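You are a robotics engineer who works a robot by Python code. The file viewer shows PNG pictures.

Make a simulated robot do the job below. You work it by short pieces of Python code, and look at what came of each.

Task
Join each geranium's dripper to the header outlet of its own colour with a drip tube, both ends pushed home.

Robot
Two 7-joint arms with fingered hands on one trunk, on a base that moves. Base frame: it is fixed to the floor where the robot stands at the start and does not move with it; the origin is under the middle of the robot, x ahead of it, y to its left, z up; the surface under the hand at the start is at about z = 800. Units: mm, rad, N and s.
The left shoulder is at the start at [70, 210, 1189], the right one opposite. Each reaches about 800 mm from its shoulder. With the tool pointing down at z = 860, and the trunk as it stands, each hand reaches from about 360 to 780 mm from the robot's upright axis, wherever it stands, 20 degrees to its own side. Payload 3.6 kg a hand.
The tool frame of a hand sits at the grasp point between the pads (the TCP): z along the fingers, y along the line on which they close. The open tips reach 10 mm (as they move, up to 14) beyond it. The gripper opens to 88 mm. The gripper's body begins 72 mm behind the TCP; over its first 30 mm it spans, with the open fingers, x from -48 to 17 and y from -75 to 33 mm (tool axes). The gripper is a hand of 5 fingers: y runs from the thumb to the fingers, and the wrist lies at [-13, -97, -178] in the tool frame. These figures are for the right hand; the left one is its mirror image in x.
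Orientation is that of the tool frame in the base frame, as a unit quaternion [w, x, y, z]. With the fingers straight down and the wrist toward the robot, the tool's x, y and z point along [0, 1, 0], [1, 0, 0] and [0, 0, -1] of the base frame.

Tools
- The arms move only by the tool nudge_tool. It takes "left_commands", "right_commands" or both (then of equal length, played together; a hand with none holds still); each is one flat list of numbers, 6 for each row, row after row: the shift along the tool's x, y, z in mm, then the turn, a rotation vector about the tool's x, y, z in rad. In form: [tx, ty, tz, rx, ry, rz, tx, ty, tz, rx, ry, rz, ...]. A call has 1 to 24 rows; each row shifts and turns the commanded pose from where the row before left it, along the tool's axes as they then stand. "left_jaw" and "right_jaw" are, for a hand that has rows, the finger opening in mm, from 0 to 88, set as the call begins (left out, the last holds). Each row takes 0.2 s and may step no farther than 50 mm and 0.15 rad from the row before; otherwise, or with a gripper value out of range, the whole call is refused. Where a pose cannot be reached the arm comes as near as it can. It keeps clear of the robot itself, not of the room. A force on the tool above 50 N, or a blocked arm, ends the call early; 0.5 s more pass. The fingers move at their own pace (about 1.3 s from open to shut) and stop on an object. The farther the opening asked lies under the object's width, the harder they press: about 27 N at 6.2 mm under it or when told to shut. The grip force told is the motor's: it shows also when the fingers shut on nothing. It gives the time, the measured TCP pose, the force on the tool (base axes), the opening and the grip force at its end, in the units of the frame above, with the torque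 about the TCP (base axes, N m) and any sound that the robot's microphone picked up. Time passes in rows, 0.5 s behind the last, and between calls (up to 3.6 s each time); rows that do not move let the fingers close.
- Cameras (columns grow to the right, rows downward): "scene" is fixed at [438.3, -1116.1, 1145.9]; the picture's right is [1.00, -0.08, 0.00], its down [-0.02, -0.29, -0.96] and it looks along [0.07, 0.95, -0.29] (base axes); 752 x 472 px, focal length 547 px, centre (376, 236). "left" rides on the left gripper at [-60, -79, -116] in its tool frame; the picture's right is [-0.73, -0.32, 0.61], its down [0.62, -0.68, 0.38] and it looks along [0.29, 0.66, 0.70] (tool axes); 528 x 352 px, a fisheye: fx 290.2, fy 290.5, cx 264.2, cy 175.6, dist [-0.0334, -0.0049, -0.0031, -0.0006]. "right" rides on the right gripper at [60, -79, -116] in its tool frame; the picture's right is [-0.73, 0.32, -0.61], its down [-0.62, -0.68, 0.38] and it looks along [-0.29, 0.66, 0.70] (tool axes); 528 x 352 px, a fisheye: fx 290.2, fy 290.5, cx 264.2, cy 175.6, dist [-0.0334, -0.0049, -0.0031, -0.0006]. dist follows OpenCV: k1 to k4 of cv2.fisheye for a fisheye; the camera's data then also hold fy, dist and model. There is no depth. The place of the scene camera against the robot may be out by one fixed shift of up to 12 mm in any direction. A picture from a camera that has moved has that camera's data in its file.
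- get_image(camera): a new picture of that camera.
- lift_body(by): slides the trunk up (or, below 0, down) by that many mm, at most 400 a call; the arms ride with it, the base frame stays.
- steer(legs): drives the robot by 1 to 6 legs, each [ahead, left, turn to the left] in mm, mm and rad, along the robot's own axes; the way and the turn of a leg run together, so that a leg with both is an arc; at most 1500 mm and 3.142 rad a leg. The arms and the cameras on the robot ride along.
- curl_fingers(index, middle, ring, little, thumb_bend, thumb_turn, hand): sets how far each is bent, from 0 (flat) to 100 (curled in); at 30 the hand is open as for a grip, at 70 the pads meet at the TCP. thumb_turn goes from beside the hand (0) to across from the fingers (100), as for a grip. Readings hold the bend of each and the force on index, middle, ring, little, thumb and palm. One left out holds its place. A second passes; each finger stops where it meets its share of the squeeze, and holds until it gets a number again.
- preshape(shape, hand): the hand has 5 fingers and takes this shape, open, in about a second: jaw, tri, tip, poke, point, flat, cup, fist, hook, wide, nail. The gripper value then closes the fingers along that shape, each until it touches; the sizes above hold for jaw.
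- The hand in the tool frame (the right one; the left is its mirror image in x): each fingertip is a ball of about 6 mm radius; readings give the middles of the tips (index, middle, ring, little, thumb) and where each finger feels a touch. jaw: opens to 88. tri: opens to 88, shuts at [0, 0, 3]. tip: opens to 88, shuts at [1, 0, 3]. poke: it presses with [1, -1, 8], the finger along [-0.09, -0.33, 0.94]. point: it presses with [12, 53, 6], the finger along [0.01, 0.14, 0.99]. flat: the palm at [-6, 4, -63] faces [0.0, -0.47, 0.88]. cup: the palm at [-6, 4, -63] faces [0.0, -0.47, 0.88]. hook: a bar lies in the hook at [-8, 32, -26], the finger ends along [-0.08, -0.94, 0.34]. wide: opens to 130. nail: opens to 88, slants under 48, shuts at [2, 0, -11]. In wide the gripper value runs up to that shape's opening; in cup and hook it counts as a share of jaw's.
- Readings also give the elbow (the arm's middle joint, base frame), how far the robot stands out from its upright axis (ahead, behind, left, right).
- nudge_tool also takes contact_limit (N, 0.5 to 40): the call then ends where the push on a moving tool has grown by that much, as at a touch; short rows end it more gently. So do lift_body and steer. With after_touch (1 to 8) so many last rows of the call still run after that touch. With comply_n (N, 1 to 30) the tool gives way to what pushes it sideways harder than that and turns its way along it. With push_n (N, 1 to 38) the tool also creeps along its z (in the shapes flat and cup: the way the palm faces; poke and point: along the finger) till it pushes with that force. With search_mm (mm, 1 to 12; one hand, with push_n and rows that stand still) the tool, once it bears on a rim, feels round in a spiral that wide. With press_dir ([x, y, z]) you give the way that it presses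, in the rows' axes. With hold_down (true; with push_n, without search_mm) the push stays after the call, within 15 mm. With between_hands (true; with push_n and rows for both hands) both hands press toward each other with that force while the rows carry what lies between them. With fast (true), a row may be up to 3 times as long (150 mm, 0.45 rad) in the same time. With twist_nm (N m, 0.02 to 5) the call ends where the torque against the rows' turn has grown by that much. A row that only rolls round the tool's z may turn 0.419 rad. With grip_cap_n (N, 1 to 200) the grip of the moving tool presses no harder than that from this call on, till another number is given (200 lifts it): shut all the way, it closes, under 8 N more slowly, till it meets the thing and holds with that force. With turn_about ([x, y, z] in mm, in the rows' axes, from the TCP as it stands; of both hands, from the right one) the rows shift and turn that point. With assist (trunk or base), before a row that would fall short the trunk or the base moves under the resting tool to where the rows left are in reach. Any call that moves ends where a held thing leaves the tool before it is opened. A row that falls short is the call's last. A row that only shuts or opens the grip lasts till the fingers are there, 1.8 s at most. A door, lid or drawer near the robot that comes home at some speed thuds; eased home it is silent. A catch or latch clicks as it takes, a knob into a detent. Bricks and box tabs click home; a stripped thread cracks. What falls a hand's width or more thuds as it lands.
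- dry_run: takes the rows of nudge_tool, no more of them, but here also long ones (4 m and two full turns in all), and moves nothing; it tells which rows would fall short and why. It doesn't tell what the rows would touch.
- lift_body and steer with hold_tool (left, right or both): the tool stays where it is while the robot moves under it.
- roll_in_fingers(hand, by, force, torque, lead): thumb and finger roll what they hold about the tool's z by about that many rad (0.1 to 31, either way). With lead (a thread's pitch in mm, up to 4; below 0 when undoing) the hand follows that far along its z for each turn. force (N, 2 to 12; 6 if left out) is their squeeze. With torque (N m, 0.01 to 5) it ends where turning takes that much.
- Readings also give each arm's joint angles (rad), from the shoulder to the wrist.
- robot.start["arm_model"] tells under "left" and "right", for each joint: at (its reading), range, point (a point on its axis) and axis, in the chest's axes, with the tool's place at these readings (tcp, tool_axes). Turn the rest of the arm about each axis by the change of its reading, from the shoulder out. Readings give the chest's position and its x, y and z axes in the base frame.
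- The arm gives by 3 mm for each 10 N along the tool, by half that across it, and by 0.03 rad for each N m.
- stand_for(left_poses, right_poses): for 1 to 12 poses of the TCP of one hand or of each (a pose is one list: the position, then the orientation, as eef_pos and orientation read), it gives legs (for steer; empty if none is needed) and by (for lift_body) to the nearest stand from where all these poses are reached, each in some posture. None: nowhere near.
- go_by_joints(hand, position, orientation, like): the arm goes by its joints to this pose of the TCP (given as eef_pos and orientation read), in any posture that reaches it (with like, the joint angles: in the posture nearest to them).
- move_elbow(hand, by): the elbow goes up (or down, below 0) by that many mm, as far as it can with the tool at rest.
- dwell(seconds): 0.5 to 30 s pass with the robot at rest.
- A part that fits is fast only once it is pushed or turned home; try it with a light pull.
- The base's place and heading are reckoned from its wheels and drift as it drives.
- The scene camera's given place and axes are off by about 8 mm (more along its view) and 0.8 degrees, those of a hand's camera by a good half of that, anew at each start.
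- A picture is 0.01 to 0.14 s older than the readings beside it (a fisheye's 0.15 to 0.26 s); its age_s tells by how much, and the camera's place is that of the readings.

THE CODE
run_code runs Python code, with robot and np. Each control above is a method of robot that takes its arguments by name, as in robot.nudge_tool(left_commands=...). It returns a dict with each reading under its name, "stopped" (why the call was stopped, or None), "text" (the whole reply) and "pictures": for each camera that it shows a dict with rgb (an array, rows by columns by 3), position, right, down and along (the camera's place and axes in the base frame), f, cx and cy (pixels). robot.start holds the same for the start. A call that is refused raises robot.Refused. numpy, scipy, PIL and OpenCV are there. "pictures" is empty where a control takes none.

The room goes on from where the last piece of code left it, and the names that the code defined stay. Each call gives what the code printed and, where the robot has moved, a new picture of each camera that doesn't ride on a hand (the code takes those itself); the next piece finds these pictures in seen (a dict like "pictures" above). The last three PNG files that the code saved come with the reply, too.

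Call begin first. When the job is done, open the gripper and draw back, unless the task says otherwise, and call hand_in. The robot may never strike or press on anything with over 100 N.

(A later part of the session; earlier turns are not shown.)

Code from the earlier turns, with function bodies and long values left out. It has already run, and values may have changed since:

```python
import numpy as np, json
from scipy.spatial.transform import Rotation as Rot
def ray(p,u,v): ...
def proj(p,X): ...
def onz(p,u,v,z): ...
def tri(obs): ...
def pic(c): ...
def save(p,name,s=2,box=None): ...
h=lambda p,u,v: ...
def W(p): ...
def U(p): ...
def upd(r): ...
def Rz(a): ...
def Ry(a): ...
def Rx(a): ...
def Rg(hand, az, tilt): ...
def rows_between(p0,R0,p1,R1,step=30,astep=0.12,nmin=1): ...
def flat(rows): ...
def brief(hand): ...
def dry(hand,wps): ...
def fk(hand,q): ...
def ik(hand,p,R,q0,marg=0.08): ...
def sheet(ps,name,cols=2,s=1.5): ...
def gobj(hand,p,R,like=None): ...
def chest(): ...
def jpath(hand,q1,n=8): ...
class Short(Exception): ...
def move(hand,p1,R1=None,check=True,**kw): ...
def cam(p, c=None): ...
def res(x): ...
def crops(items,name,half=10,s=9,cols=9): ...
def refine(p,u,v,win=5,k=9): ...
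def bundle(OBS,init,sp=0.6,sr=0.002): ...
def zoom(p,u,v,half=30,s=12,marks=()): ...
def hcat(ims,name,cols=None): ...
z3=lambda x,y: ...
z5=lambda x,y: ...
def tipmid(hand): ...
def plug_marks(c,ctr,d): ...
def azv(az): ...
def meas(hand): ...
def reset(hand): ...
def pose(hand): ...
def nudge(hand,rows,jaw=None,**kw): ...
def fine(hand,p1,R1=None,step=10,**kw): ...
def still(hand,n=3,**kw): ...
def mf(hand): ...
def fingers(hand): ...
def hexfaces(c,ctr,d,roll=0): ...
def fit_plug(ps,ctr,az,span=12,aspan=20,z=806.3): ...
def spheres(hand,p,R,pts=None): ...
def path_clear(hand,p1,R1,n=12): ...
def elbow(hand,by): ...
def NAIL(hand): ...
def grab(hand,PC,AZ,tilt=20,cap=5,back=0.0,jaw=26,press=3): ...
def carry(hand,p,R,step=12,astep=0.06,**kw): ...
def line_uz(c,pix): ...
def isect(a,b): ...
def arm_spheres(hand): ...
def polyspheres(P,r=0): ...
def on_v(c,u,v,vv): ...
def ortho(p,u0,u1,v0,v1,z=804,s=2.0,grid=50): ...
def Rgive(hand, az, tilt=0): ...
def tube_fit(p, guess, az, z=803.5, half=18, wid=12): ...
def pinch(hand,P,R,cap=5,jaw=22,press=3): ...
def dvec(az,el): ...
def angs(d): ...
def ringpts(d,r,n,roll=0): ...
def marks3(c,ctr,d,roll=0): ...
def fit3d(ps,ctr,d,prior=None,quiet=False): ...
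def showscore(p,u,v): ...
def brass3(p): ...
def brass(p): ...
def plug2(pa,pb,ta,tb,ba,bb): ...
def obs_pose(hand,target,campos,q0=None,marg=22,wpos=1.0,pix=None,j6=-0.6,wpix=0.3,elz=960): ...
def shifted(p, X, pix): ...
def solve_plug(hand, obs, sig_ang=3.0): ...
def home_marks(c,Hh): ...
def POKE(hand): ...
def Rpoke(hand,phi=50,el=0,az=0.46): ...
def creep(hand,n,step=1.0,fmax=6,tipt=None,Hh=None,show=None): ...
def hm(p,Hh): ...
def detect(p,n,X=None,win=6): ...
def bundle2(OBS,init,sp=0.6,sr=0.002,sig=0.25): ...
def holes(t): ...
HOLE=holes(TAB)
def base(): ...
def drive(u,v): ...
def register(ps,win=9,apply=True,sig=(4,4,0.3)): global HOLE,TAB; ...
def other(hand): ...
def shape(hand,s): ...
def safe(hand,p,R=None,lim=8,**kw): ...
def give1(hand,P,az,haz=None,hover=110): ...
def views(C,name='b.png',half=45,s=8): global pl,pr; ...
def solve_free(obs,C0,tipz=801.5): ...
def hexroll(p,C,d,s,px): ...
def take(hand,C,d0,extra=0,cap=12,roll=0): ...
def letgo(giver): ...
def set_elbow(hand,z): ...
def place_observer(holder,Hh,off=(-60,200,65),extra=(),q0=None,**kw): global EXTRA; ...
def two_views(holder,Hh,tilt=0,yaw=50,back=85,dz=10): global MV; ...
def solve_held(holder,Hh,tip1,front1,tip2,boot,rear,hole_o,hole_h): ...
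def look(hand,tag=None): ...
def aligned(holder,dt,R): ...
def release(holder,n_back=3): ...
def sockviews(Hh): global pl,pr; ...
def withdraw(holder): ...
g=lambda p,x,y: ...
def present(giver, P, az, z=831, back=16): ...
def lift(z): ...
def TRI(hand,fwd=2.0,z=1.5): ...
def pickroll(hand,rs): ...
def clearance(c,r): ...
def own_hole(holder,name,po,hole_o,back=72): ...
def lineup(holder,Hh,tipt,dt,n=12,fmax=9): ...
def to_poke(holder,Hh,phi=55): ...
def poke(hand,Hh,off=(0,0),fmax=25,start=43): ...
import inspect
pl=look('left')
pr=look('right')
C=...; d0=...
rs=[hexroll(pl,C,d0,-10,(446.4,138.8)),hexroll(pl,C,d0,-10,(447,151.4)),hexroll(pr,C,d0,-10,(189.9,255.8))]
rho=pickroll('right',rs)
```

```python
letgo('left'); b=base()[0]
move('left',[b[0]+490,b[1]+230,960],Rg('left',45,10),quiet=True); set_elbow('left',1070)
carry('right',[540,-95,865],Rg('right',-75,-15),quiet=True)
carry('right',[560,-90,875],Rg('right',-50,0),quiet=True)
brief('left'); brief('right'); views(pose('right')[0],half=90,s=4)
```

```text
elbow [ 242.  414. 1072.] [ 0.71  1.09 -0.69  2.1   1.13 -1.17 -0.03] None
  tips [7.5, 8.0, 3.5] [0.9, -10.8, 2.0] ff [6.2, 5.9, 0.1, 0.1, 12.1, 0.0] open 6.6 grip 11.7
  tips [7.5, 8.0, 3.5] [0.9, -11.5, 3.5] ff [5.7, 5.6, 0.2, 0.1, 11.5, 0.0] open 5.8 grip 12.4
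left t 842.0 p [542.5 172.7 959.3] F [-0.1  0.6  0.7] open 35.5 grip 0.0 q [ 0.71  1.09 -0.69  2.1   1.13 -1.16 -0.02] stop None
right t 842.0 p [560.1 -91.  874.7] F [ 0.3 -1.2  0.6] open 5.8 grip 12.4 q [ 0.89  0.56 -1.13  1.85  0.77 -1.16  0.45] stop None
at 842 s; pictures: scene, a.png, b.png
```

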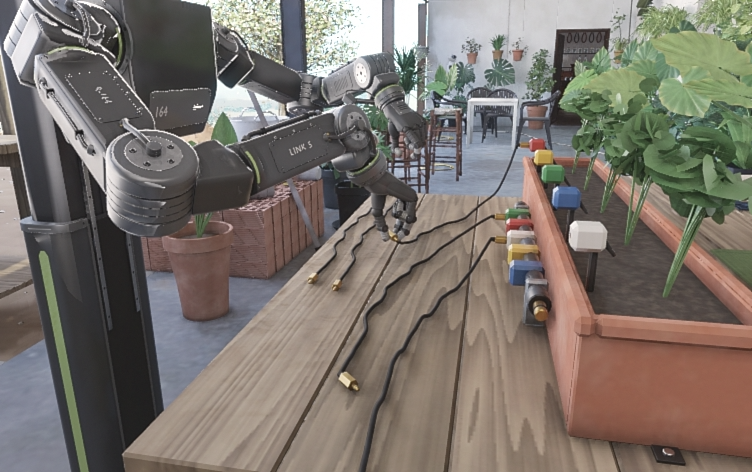

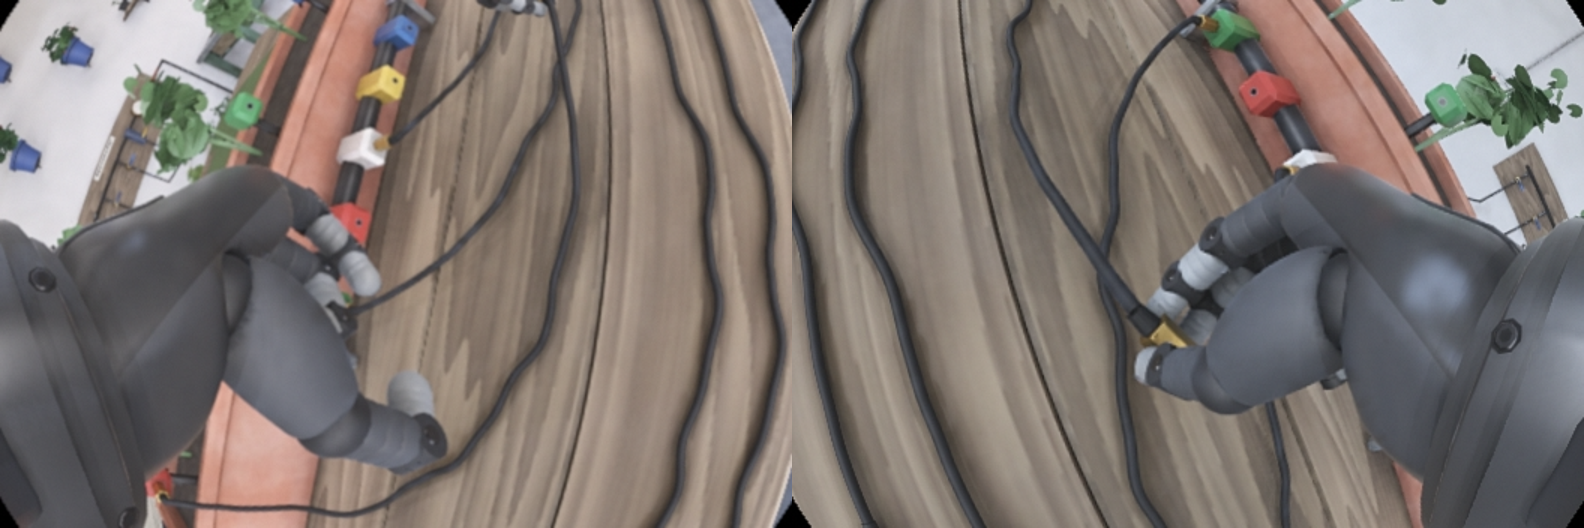

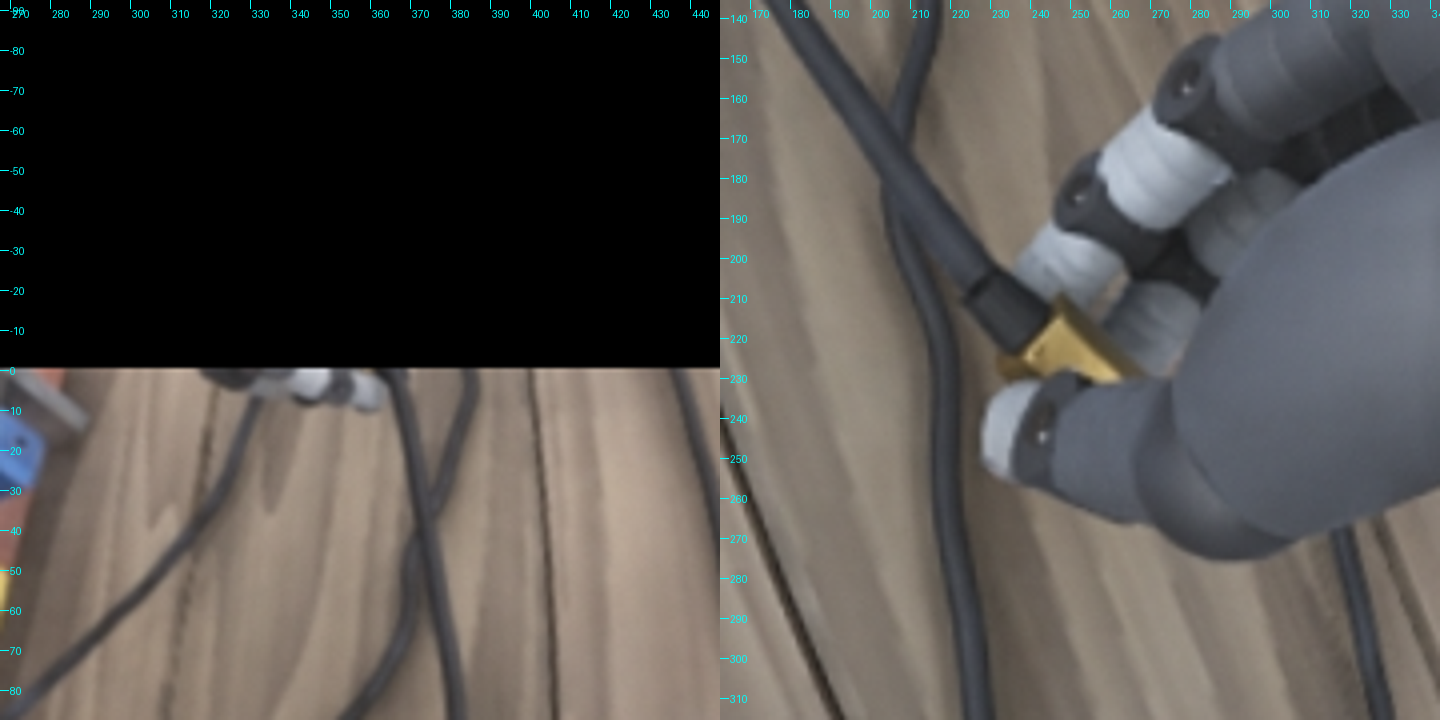

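```python
carry('right',[545,-90,875],Rg('right',-30,0),quiet=True)
drive(130,70); fingers('right'); brief('right')
carry('right',[635,50,870],Rg('right',-10,4),quiet=True)
pl=look('left'); pr=look('right'); register([pl,pr]); sheet([pl,pr],'a.png',2,1.5); print(HOLE['hR']); brief('right')
```

```text
tips [7.5, 8.0, 3.5] [0.3, -11.3, 2.6] ff [6.1, 5.6, 0.0, 0.0, 11.7, 0.0] open 5.8 grip 12.0
base [127.8  72.6] 0.000 None
  tips [7.5, 8.0, 3.5] [0.0, -10.2, 3.0] ff [5.6, 6.4, 0.0, 0.0, 12.2, 0.1] open 5.0 grip 12.4
right t 848.0 p [620.1  37.5 873.8] F [ 0.5 -1.1 -0.6] open 5.0 grip 12.4 q [ 0.95  0.61 -1.18  1.82  1.06 -1.04  0.04] stop None
  tips [7.5, 8.0, 3.5] [0.0, -10.2, 3.0] ff [5.5, 6.5, 0.1, 0.0, 12.1, 0.1] open 5.0 grip 11.7
register ['hR', 'dY'] shift [ 0.87 -3.47 -0.04] res 0.6
[749.733  69.708 850.2  ]
right t 849.9 p [635.5  50.9 870. ] F [ 0.4 -0.8 -0.8] open 5.0 grip 11.7 q [ 1.    0.54 -1.2   1.64  1.31 -1.03 -0.48] stop None
at 850 s; pictures: scene, a.png
```

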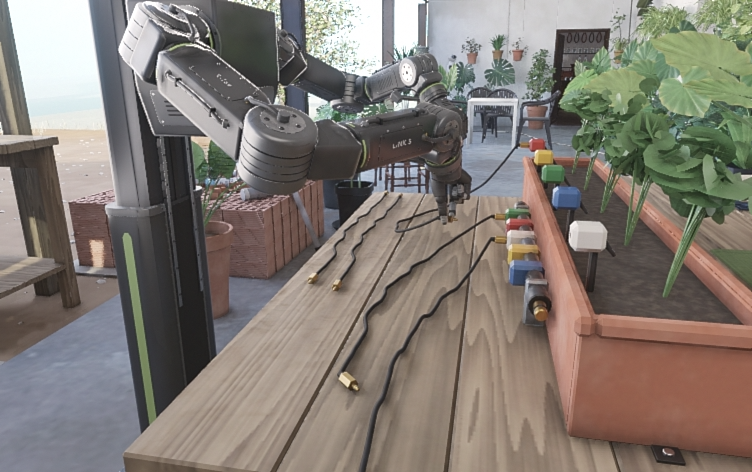

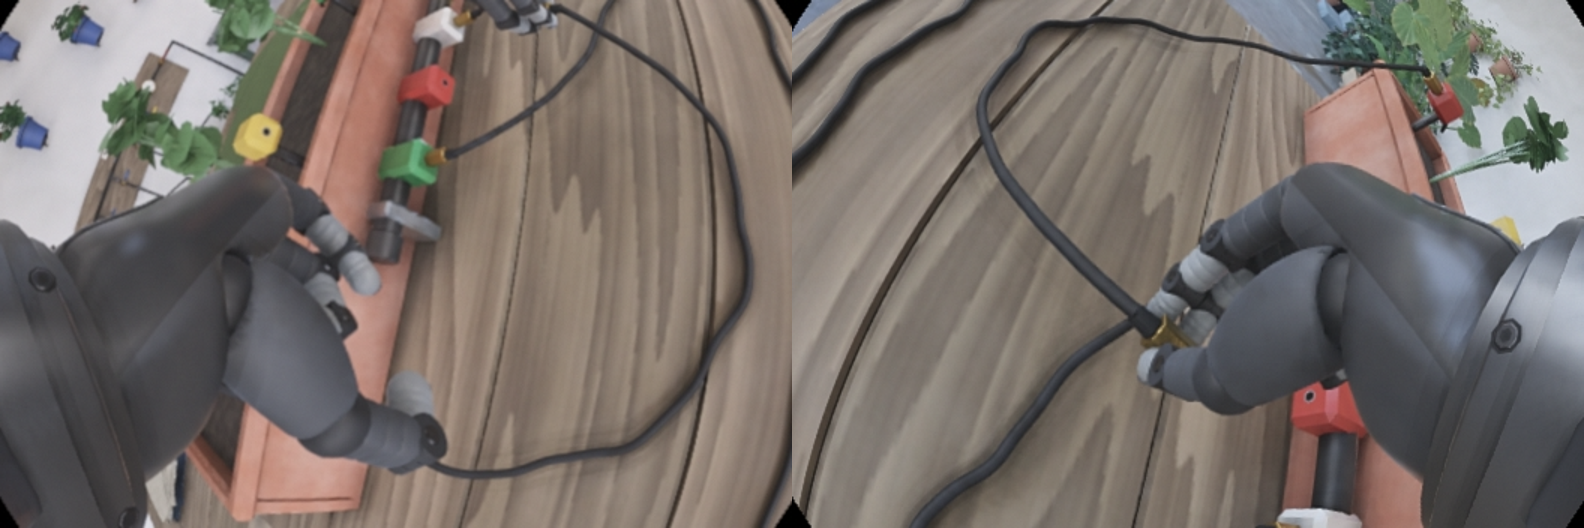

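```python
print(cam(pr)['position'],cam(pl)['position'])
```

```text
[559.67  -17.346 983.573] [ 507.66   302.353 1064.335]
at 850 s; pictures: none, as the robot has not moved
```

```python
def curve3(pa,A,pb,B,sc=1.5,offb=792):
    A=np.array(A,float)/sc; B=np.array(B,float); B[:,0]-=offb; B/=sc
    Bd=np.concatenate([np.linspace(a,b,20) for a,b in zip(B[:-1],B[1:])]); out=[]
    for a in A:
        c=[tri([(cam(pa),*a),(cam(pb),*b)]) for b in Bd]; k=int(np.argmin([np.max(e) if 790<X[2]<1000 else 99 for X,e in c])); out.append(c[k][0]); print(c[k][0].round(),np.round(c[k][1],1))
    return np.array(out)
TC=curve3(pl,[(440,465),(480,475),(560,458),(630,445),(700,375),(748,290),(735,180),(705,115),(640,60)],pr,[(1428,70),(1350,63),(1290,57),(1240,42),(1180,35),(1110,20),(1040,25),(1010,70),(982,110),(1000,170),(1080,260)])
```

```text
[672. 368. 857.] [0.5 0.5]
[651. 369. 843.] [0.6 0.6]
[611. 350. 820.] [0.5 0.5]
[574. 336. 803.] [0.2 0.2]
[538. 290. 802.] [0.5 0.5]
[512. 241. 804.] [0.1 0.1]
[522. 166. 791.] [2.1 2.1]
[534. 130. 816.] [0.1 0.1]
[556. 145. 895.] [0.2 0.2]
at 850 s; pictures: none, as the robot has not moved
```

```python
Hh=HOLE['hR']
RED=polyspheres([(770,350,970),(750,355,930),(715,362,885),(672,368,857),(611,350,820),(574,336,803)],-8)
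p,R=place_observer('right',Hh,extra=RED)
def tubeclear(hand,p1,R1,TS,n=10):
    p0,R0_=pose(hand); rv=Rot.from_matrix(R0_.T@R1).as_rotvec(); o=[]
    for s in np.linspace(0,1,n+1):
        o.append(min(np.linalg.norm(c_-a)-r_ for c_,r_ in spheres(hand,p0+(np.asarray(p1)-p0)*s,R0_@Rot.from_rotvec(rv*s).as_matrix()) for a,b in TS))
    return np.round(o)
print(tubeclear('left',p,R,RED)); print(R.round(2))
```

```text
obs left tcp [752. 167. 916.] cam-target [-87. 216.  71.] uv [356. 156.] elbow [397. 413. 984.] q [ 0.71  0.49 -0.58  1.26  1.88 -0.97 -1.91] pen 2
(20, 74) every row is in reach
[108. 106. 107. 109. 107. 108. 101.  91.  76.  59.  39.]
[[ 0.78 -0.22  0.58]
 [ 0.11 -0.87 -0.48]
 [ 0.61  0.44 -0.66]]
at 850 s; pictures: scene
```

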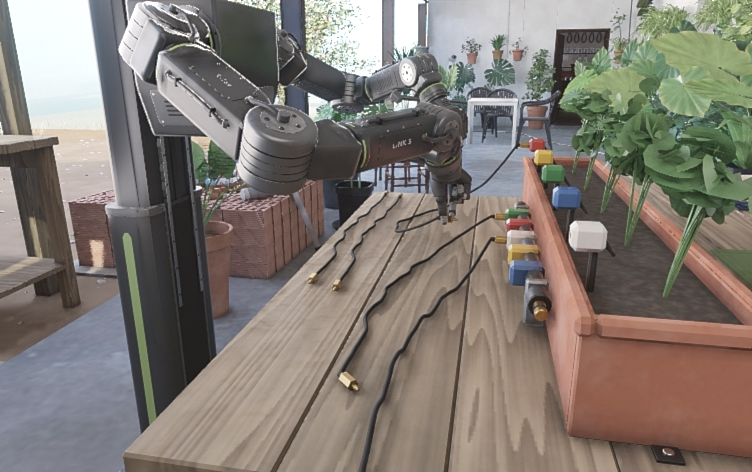

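```python
move('left',p,R,quiet=True); brief('left')
two_views('right',Hh,tilt=4,back=90)
```

```text
left t 852.4 p [751.8 167.7 916.4] F [0.2 0.5 0.1] open 35.5 grip 0.1 q [ 0.71  0.52 -0.6   1.27  1.91 -0.96 -1.92] stop None
hole in observer [354.8 164.9]
hole in observer [354.9 164.9]
right t 860.7 p [698.5  70.5 852.1] F [-1.  -0.6 -0.1] open 5.6 grip 12.2 q [ 1.42  0.33 -1.83  1.16  2.12 -0.76 -1.07] stop None
  tips [7.5, 8.0, 3.5] [0.3, -11.9, 2.3] ff [5.5, 6.7, 0.0, 0.1, 12.2, 0.0] open 5.6 grip 12.2
at 861 s; pictures: scene, b.png, a.png
```

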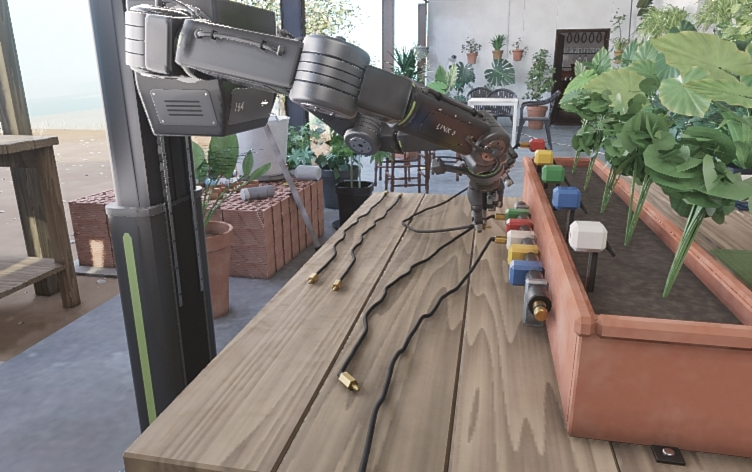

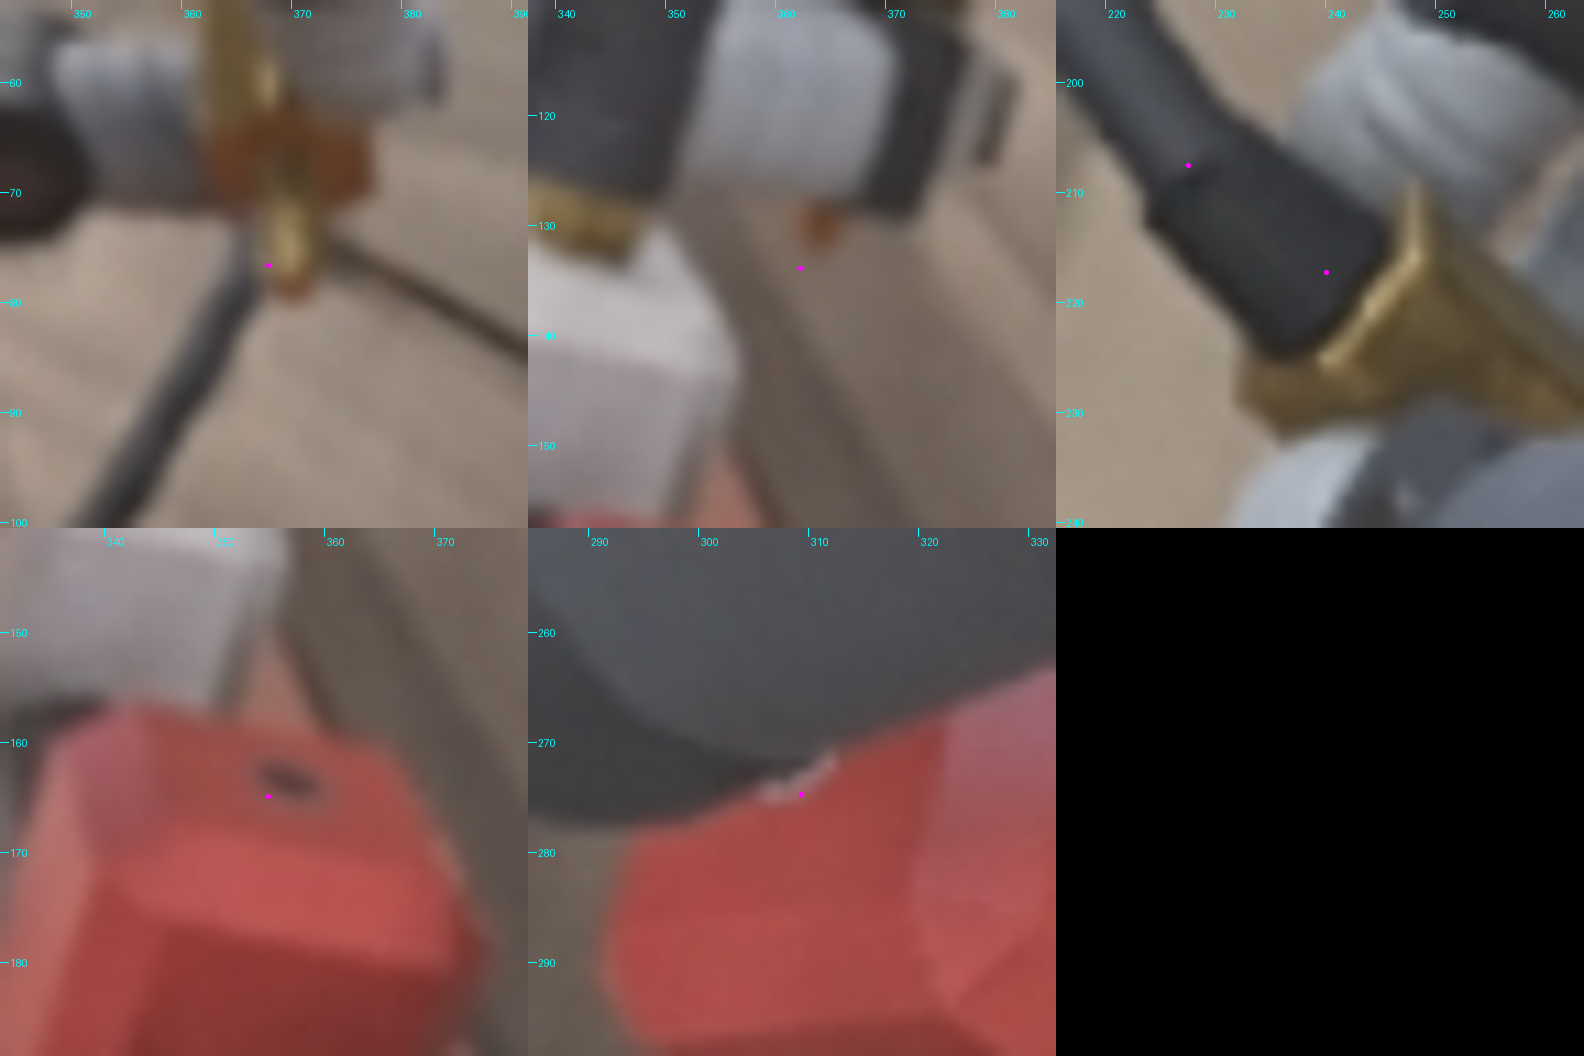

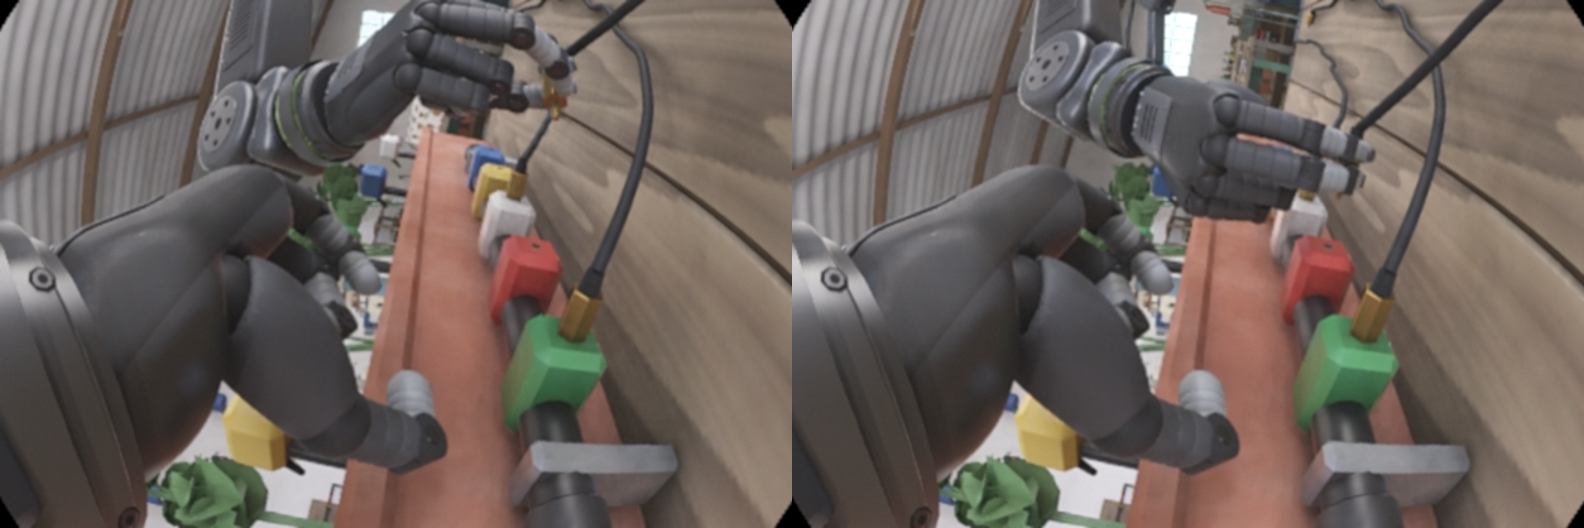

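```python
hole_o=(356.5,163.5)
Hx=own_hole('right','hR',MV[1][0],hole_o)
tipt,dt,co=solve_held('right',Hx,(370.2,79.0),(369.7,67.5),(364.1,131.6),(227.4,207.8),(240,218.2),hole_o,None)
```

```text
hole by both [-2.   2.7  0.7] [0.5 0.5]
in tool: C [-1.6 -1.7  1.6] tip [-22.6  -3.1   3. ] yaw/pitch [-3.9  3.7] res [-0.6 -0.2  0.5  0.6  0.1 -0.3 -0.6  0.  -0.4  0.3]
observer shift [0.7 0.  0.8] own shift [0. 0. 0.] meas-est [-0.1 -0.1 -0.1]
at 862 s; pictures: scene
```

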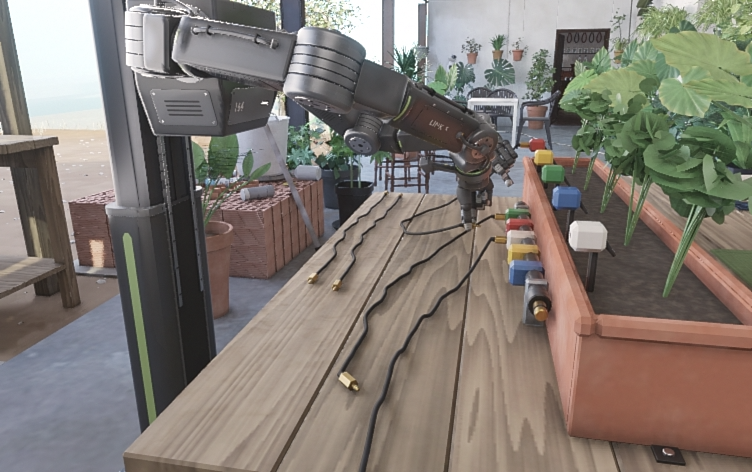

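```python
lineup('right',Hx,tipt,dt,n=12,fmax=7); sockviews(Hx)
```

```text
meas [-1.7  0.2  0.8] F [ 0.1 -0.1  0.1] ff [ 5.4  6.5 12. ] tips [-7.1, 7.1, 4.2] [0.3, -11.9, 2.3] 
meas [-0.3  1.2  0.8] F [ 0.1 -0.1 -0.4] ff [ 5.5  6.5 12. ] tips [-7.1, 7.1, 4.2] [0.3, -11.9, 2.3] 
meas [ 0.5  1.4 -0. ] F [-0.6  0.4 -0.9] ff [ 6.3  6.5 11.9] tips [-8.3, 6.8, 2.4] [1.3, -11.4, 2.0] 
meas [ 0.9  1.1 -0.2] F [-1.7  0.9 -0.7] ff [ 5.9  6.6 11.7] tips [-8.3, 6.8, 2.4] [1.3, -11.4, 2.0] 
meas [2.8 1.6 0.3] F [-3.1  0.9 -1.3] ff [ 6.   6.4 11.7] tips [-8.3, 6.8, 2.4] [1.3, -11.4, 2.0] 
meas [ 3.1  1.3 -0.9] F [-4.3  0.7 -1.1] ff [ 6.1  6.4 11.7] tips [-8.3, 6.8, 2.4] [1.3, -11.4, 2.0] 
meas [ 5.2 -1.  -0.1] F [-5.2  0.5 -1. ] ff [ 6.1  6.9 12.1] tips [-8.3, 6.8, 2.4] [0.2, -11.7, 2.2] 
meas [ 5.7 -0.8 -0.2] F [-5.9  0.1 -0.7] ff [ 6.2  6.4 12.4] tips [-8.3, 6.8, 2.4] [0.2, -11.7, 2.2] 
meas [ 6.5  0.1 -0.5] F [-7.4 -0.1 -0.8] ff [ 6.2  5.7 11.9] tips [-8.3, 6.8, 2.4] [0.5, -10.4, 1.8]
at 874 s; pictures: scene, a.png, b.png
```

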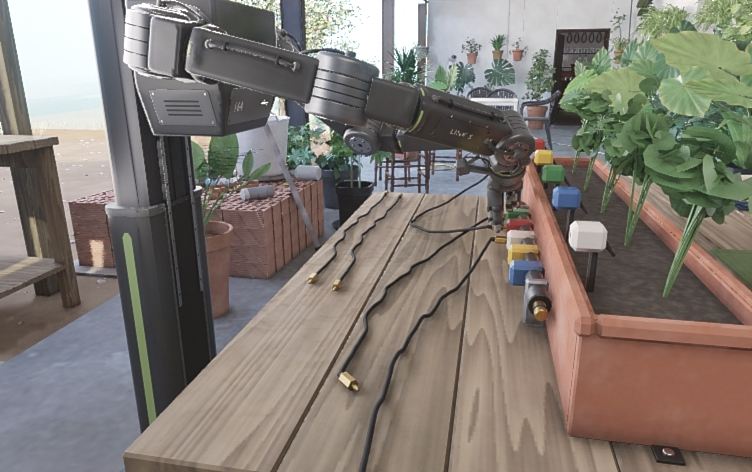

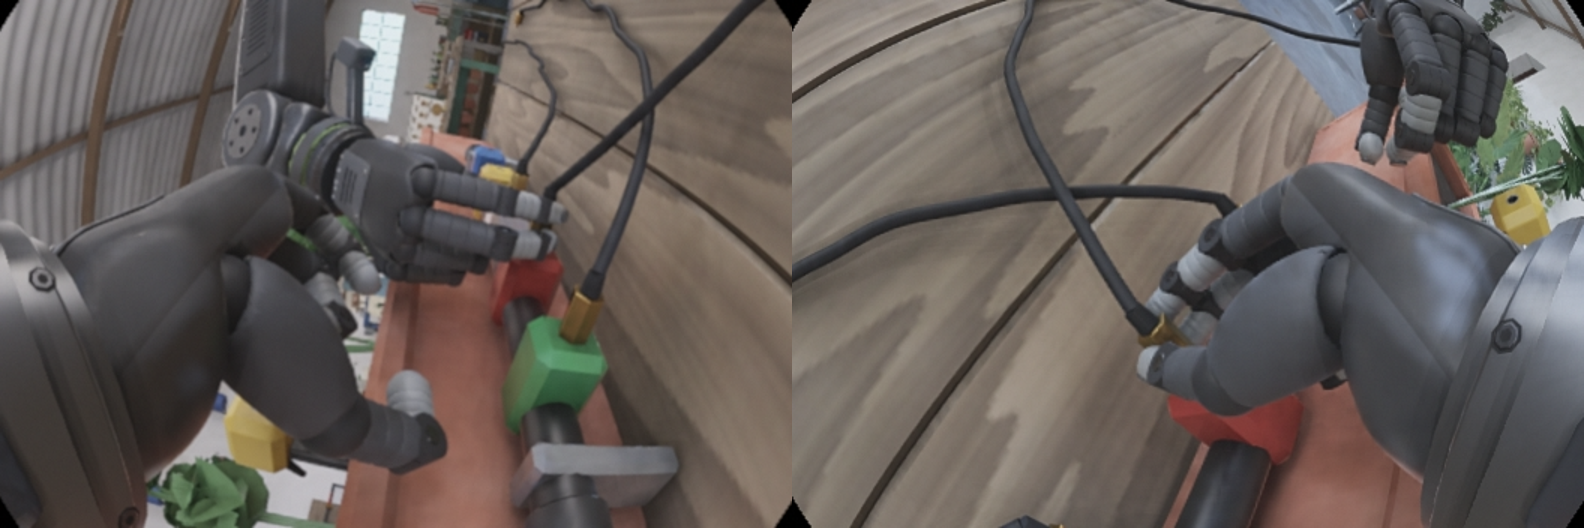

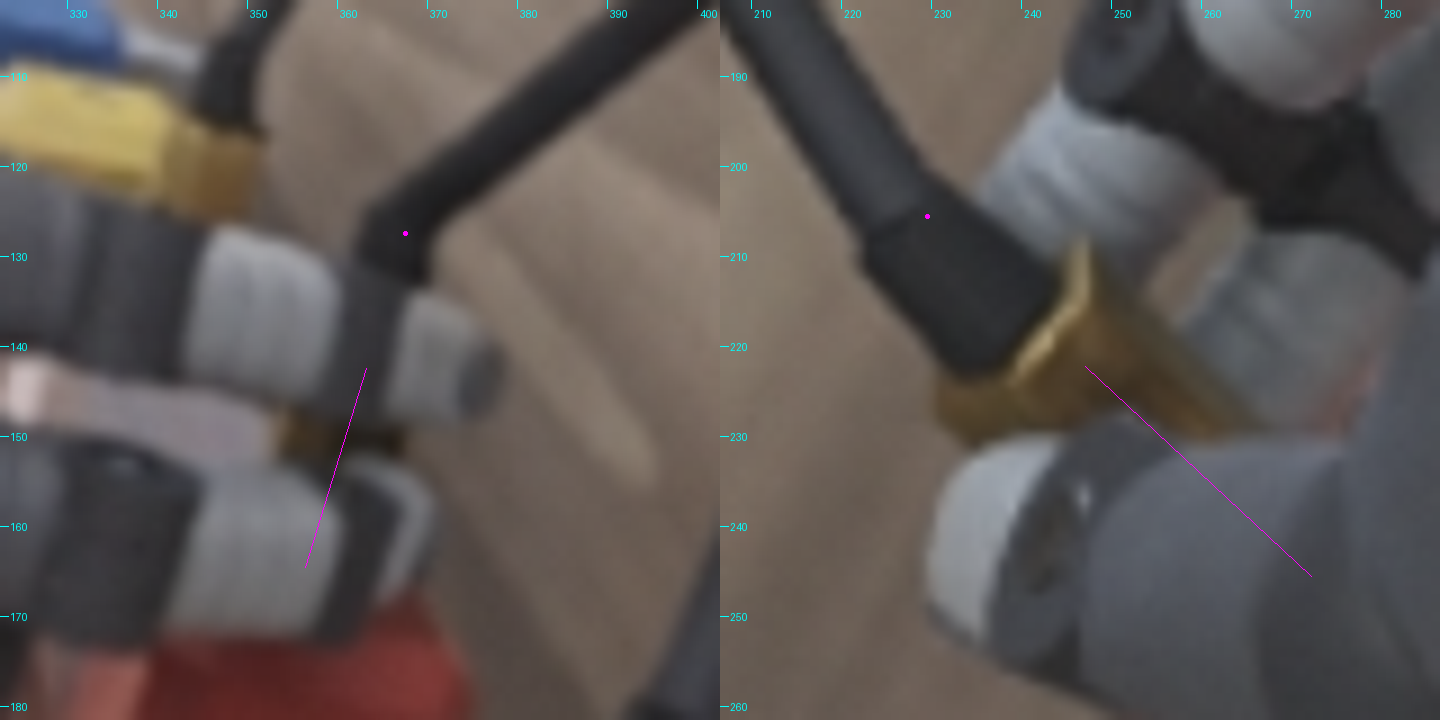

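```python
creep('right',5,1.2,11.5,tipt,Hx,show=[0,1,4]); sockviews(Hx)
```

```text
meas [7.2 1.2 0.4] F [-9.  -0.  -0.6] ff [ 6.3  5.5 12. ] tips [7.5, 8.4, 3.2] [-8.3, 6.8, 2.4] [0.5, -10.4, 1.8] 
meas [7.4 0.9 0.5] F [-9.8  0.5 -0.8] ff [ 6.4  6.  11.7] tips [7.5, 8.4, 3.2] [-7.8, 7.8, 3.5] [0.5, -10.4, 1.8] 
meas [10.5  1.1 -0.8] F [-10.9   0.2  -1. ] ff [ 6.   6.  11.6] tips [7.1, 8.3, 3.2] [-6.7, 7.6, 2.9] [0.5, -10.4, 1.8] 
meas [ 9.8  1.2 -2.1] F [-10.9  -0.3  -0.2] ff [ 5.6  6.2 12. ] tips [7.7, 7.6, 2.6] [-6.7, 7.6, 2.9] [0.5, -10.4, 1.8] 
meas [13.3 -0.5 -1.1] F [-8.8  0.1 -0.5] ff [ 5.8  7.2 11.6] tips [6.9, 7.1, 3.1] [-6.7, 7.6, 2.9] [0.0, -10.7, 1.6]
at 878 s; pictures: scene, a.png, b.png
```

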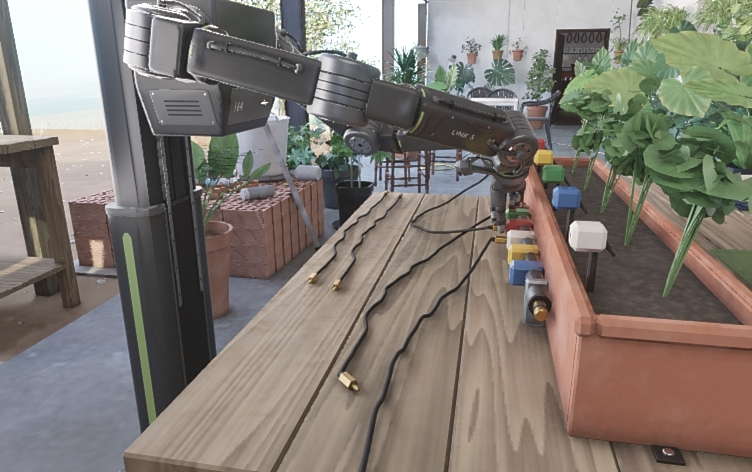

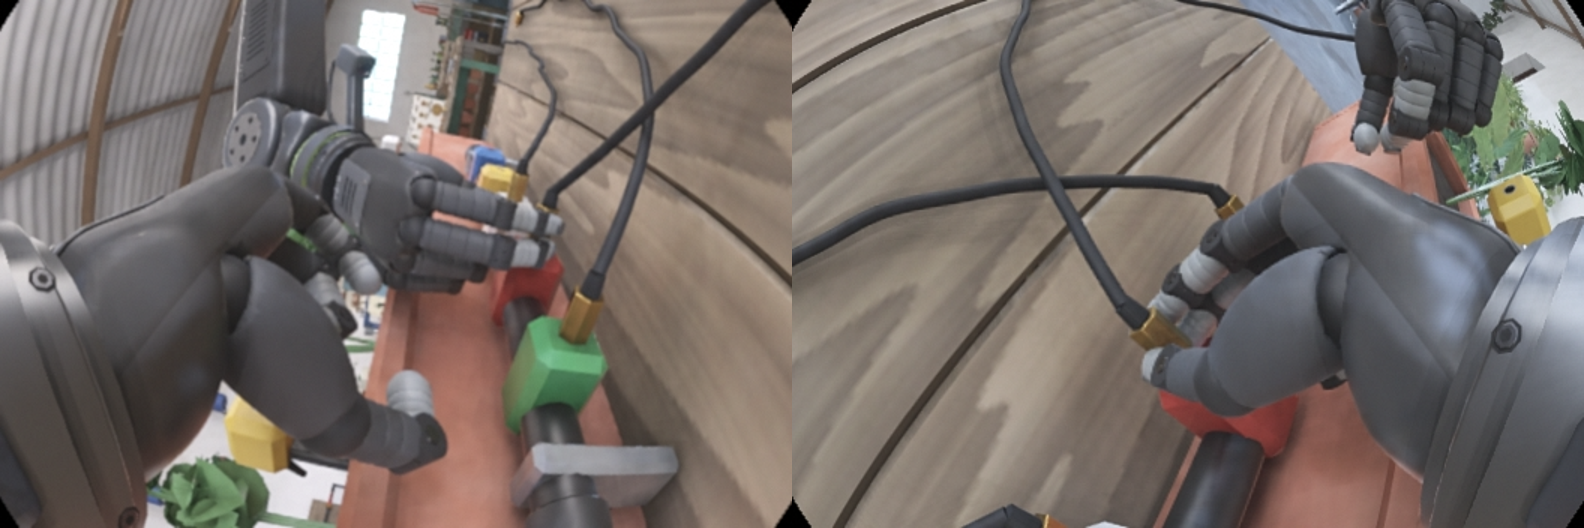

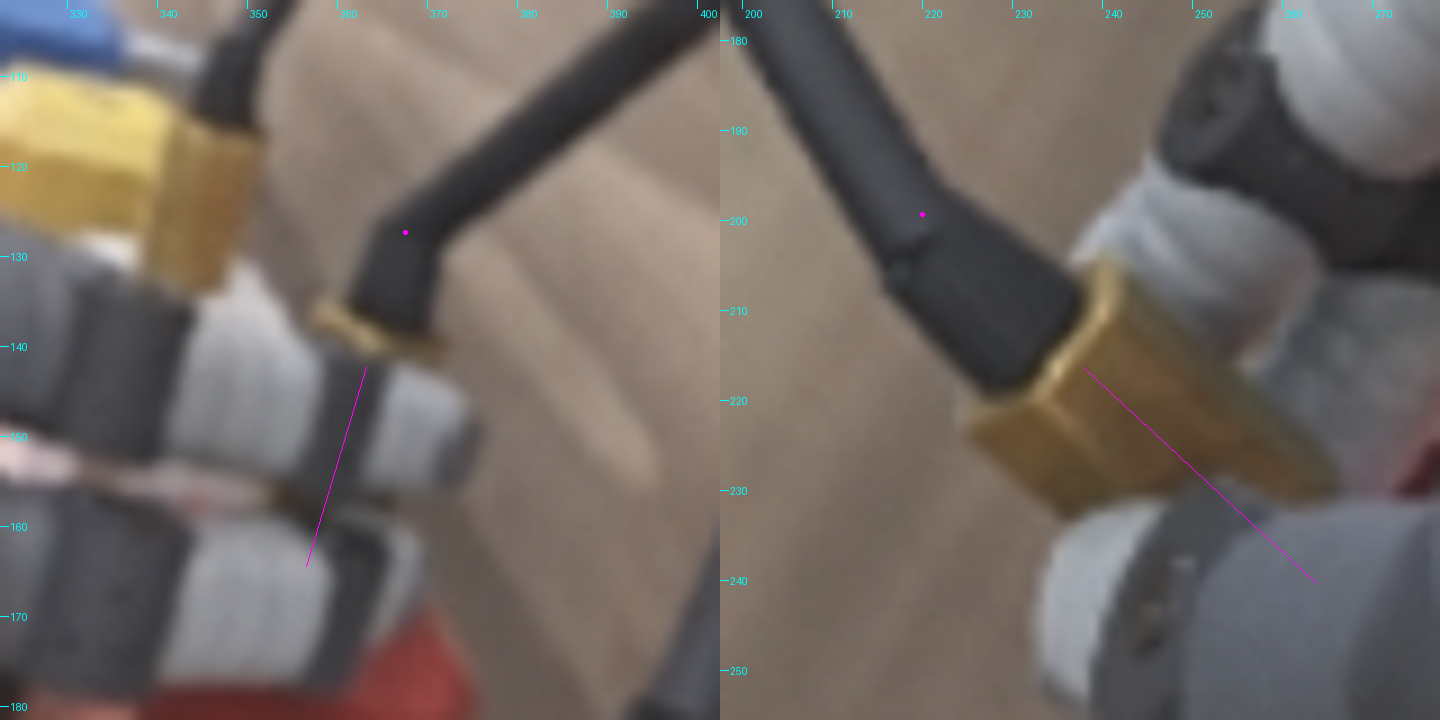

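```python
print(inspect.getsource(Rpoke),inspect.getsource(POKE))
release('right'); sockviews(Hx)
```

```text
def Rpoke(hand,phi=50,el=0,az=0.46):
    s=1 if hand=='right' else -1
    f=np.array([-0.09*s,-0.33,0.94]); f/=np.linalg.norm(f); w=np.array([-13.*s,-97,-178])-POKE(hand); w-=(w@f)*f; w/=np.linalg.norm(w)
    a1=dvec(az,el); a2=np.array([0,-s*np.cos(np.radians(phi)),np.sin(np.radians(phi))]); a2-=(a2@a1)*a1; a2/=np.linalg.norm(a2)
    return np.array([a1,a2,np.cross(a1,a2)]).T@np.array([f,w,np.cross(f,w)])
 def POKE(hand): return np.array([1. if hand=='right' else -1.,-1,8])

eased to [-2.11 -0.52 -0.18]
at 884 s; pictures: scene, a.png, b.png
```

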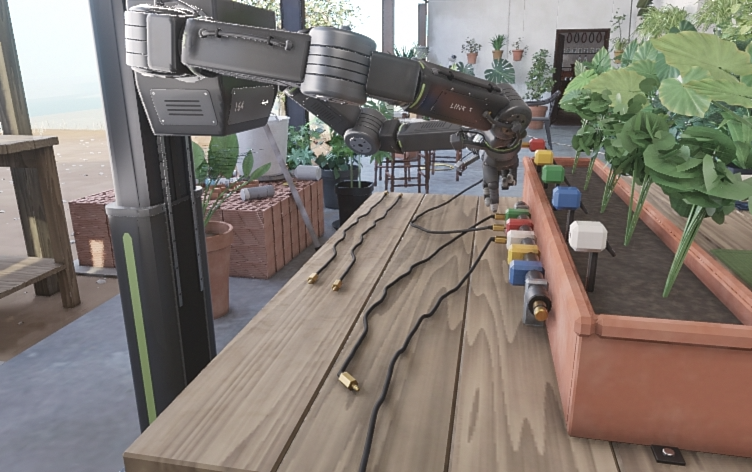

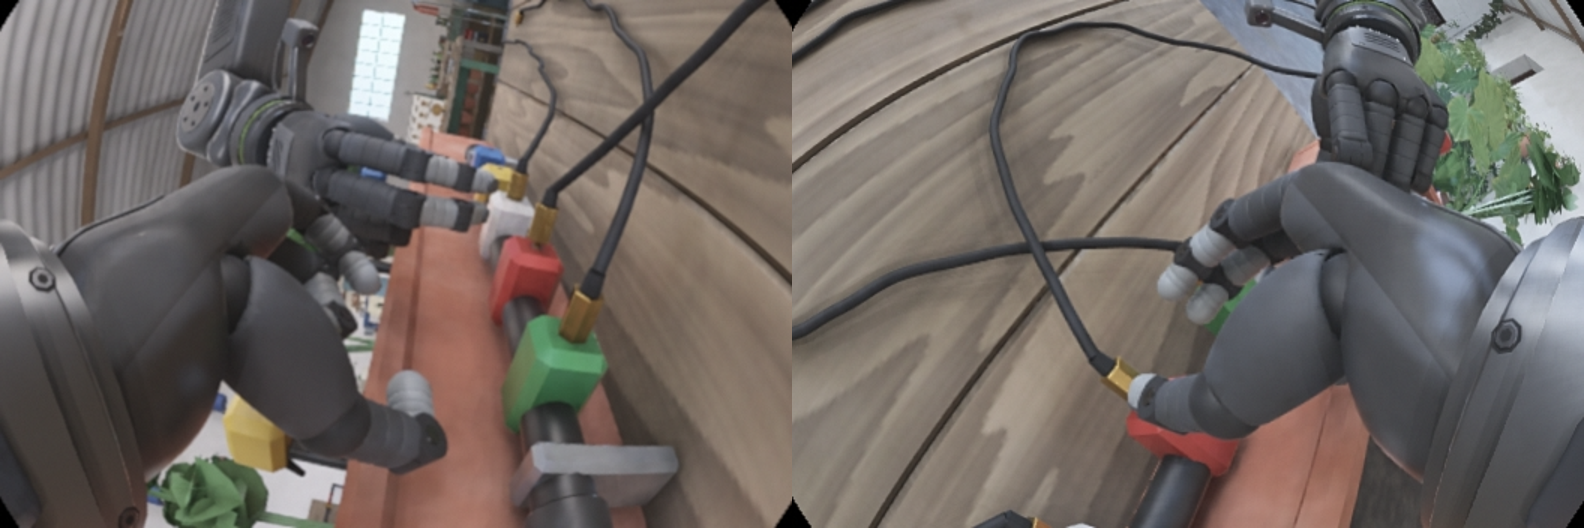

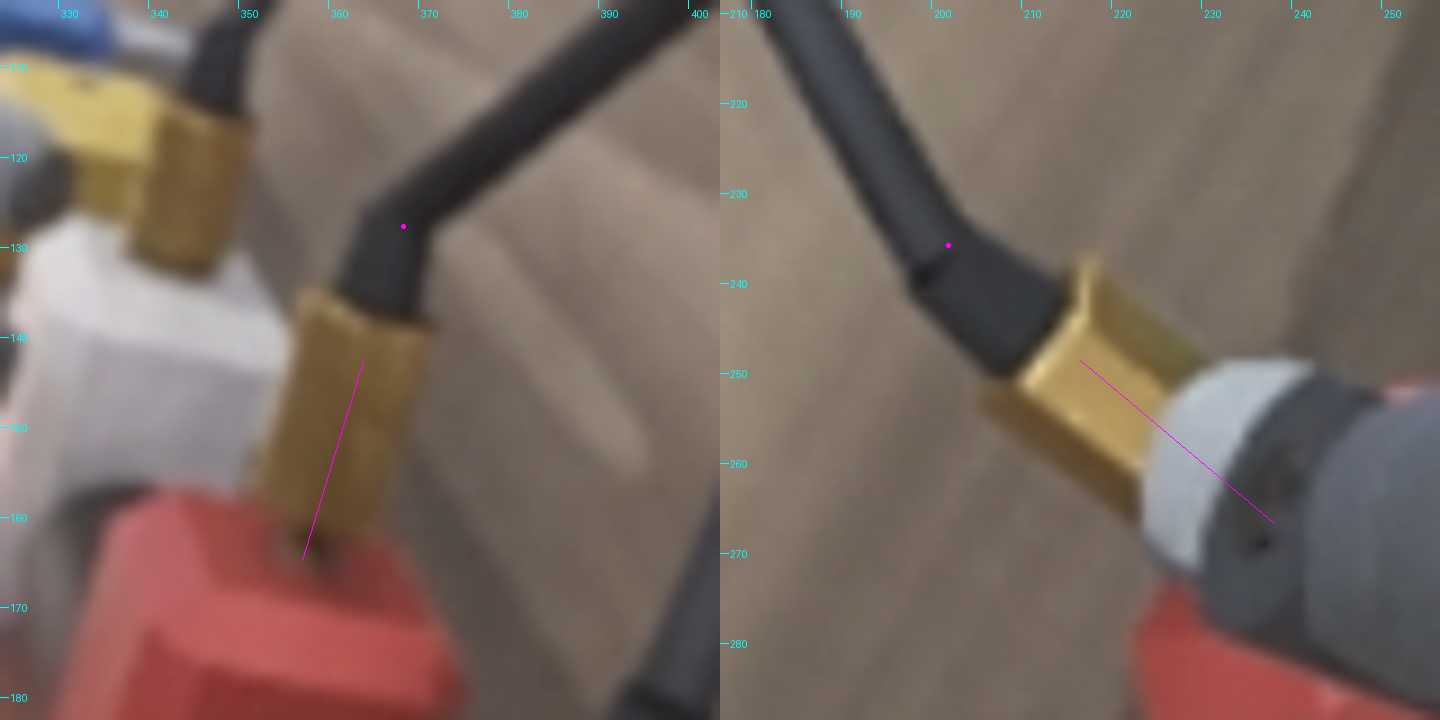

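```python
to_poke('right',Hx)
```

```text
right t 890.6 p [670.1  68.2 873.4] F [ 0.2 -0.3 -0.5] open 0.0 grip 0.1 q [ 1.52  0.52 -2.04  1.85  0.58 -0.5  -0.79] stop None
   err 1.7 mm 0.1 deg
right t 892.3 p [685.1  71.8 855.1] F [-1.   0.5 -0.1] open 0.0 grip 0.0 q [ 1.49  0.48 -2.05  1.74  0.58 -0.45 -0.81] stop None
at 892 s; pictures: scene, a.png, b.png
```

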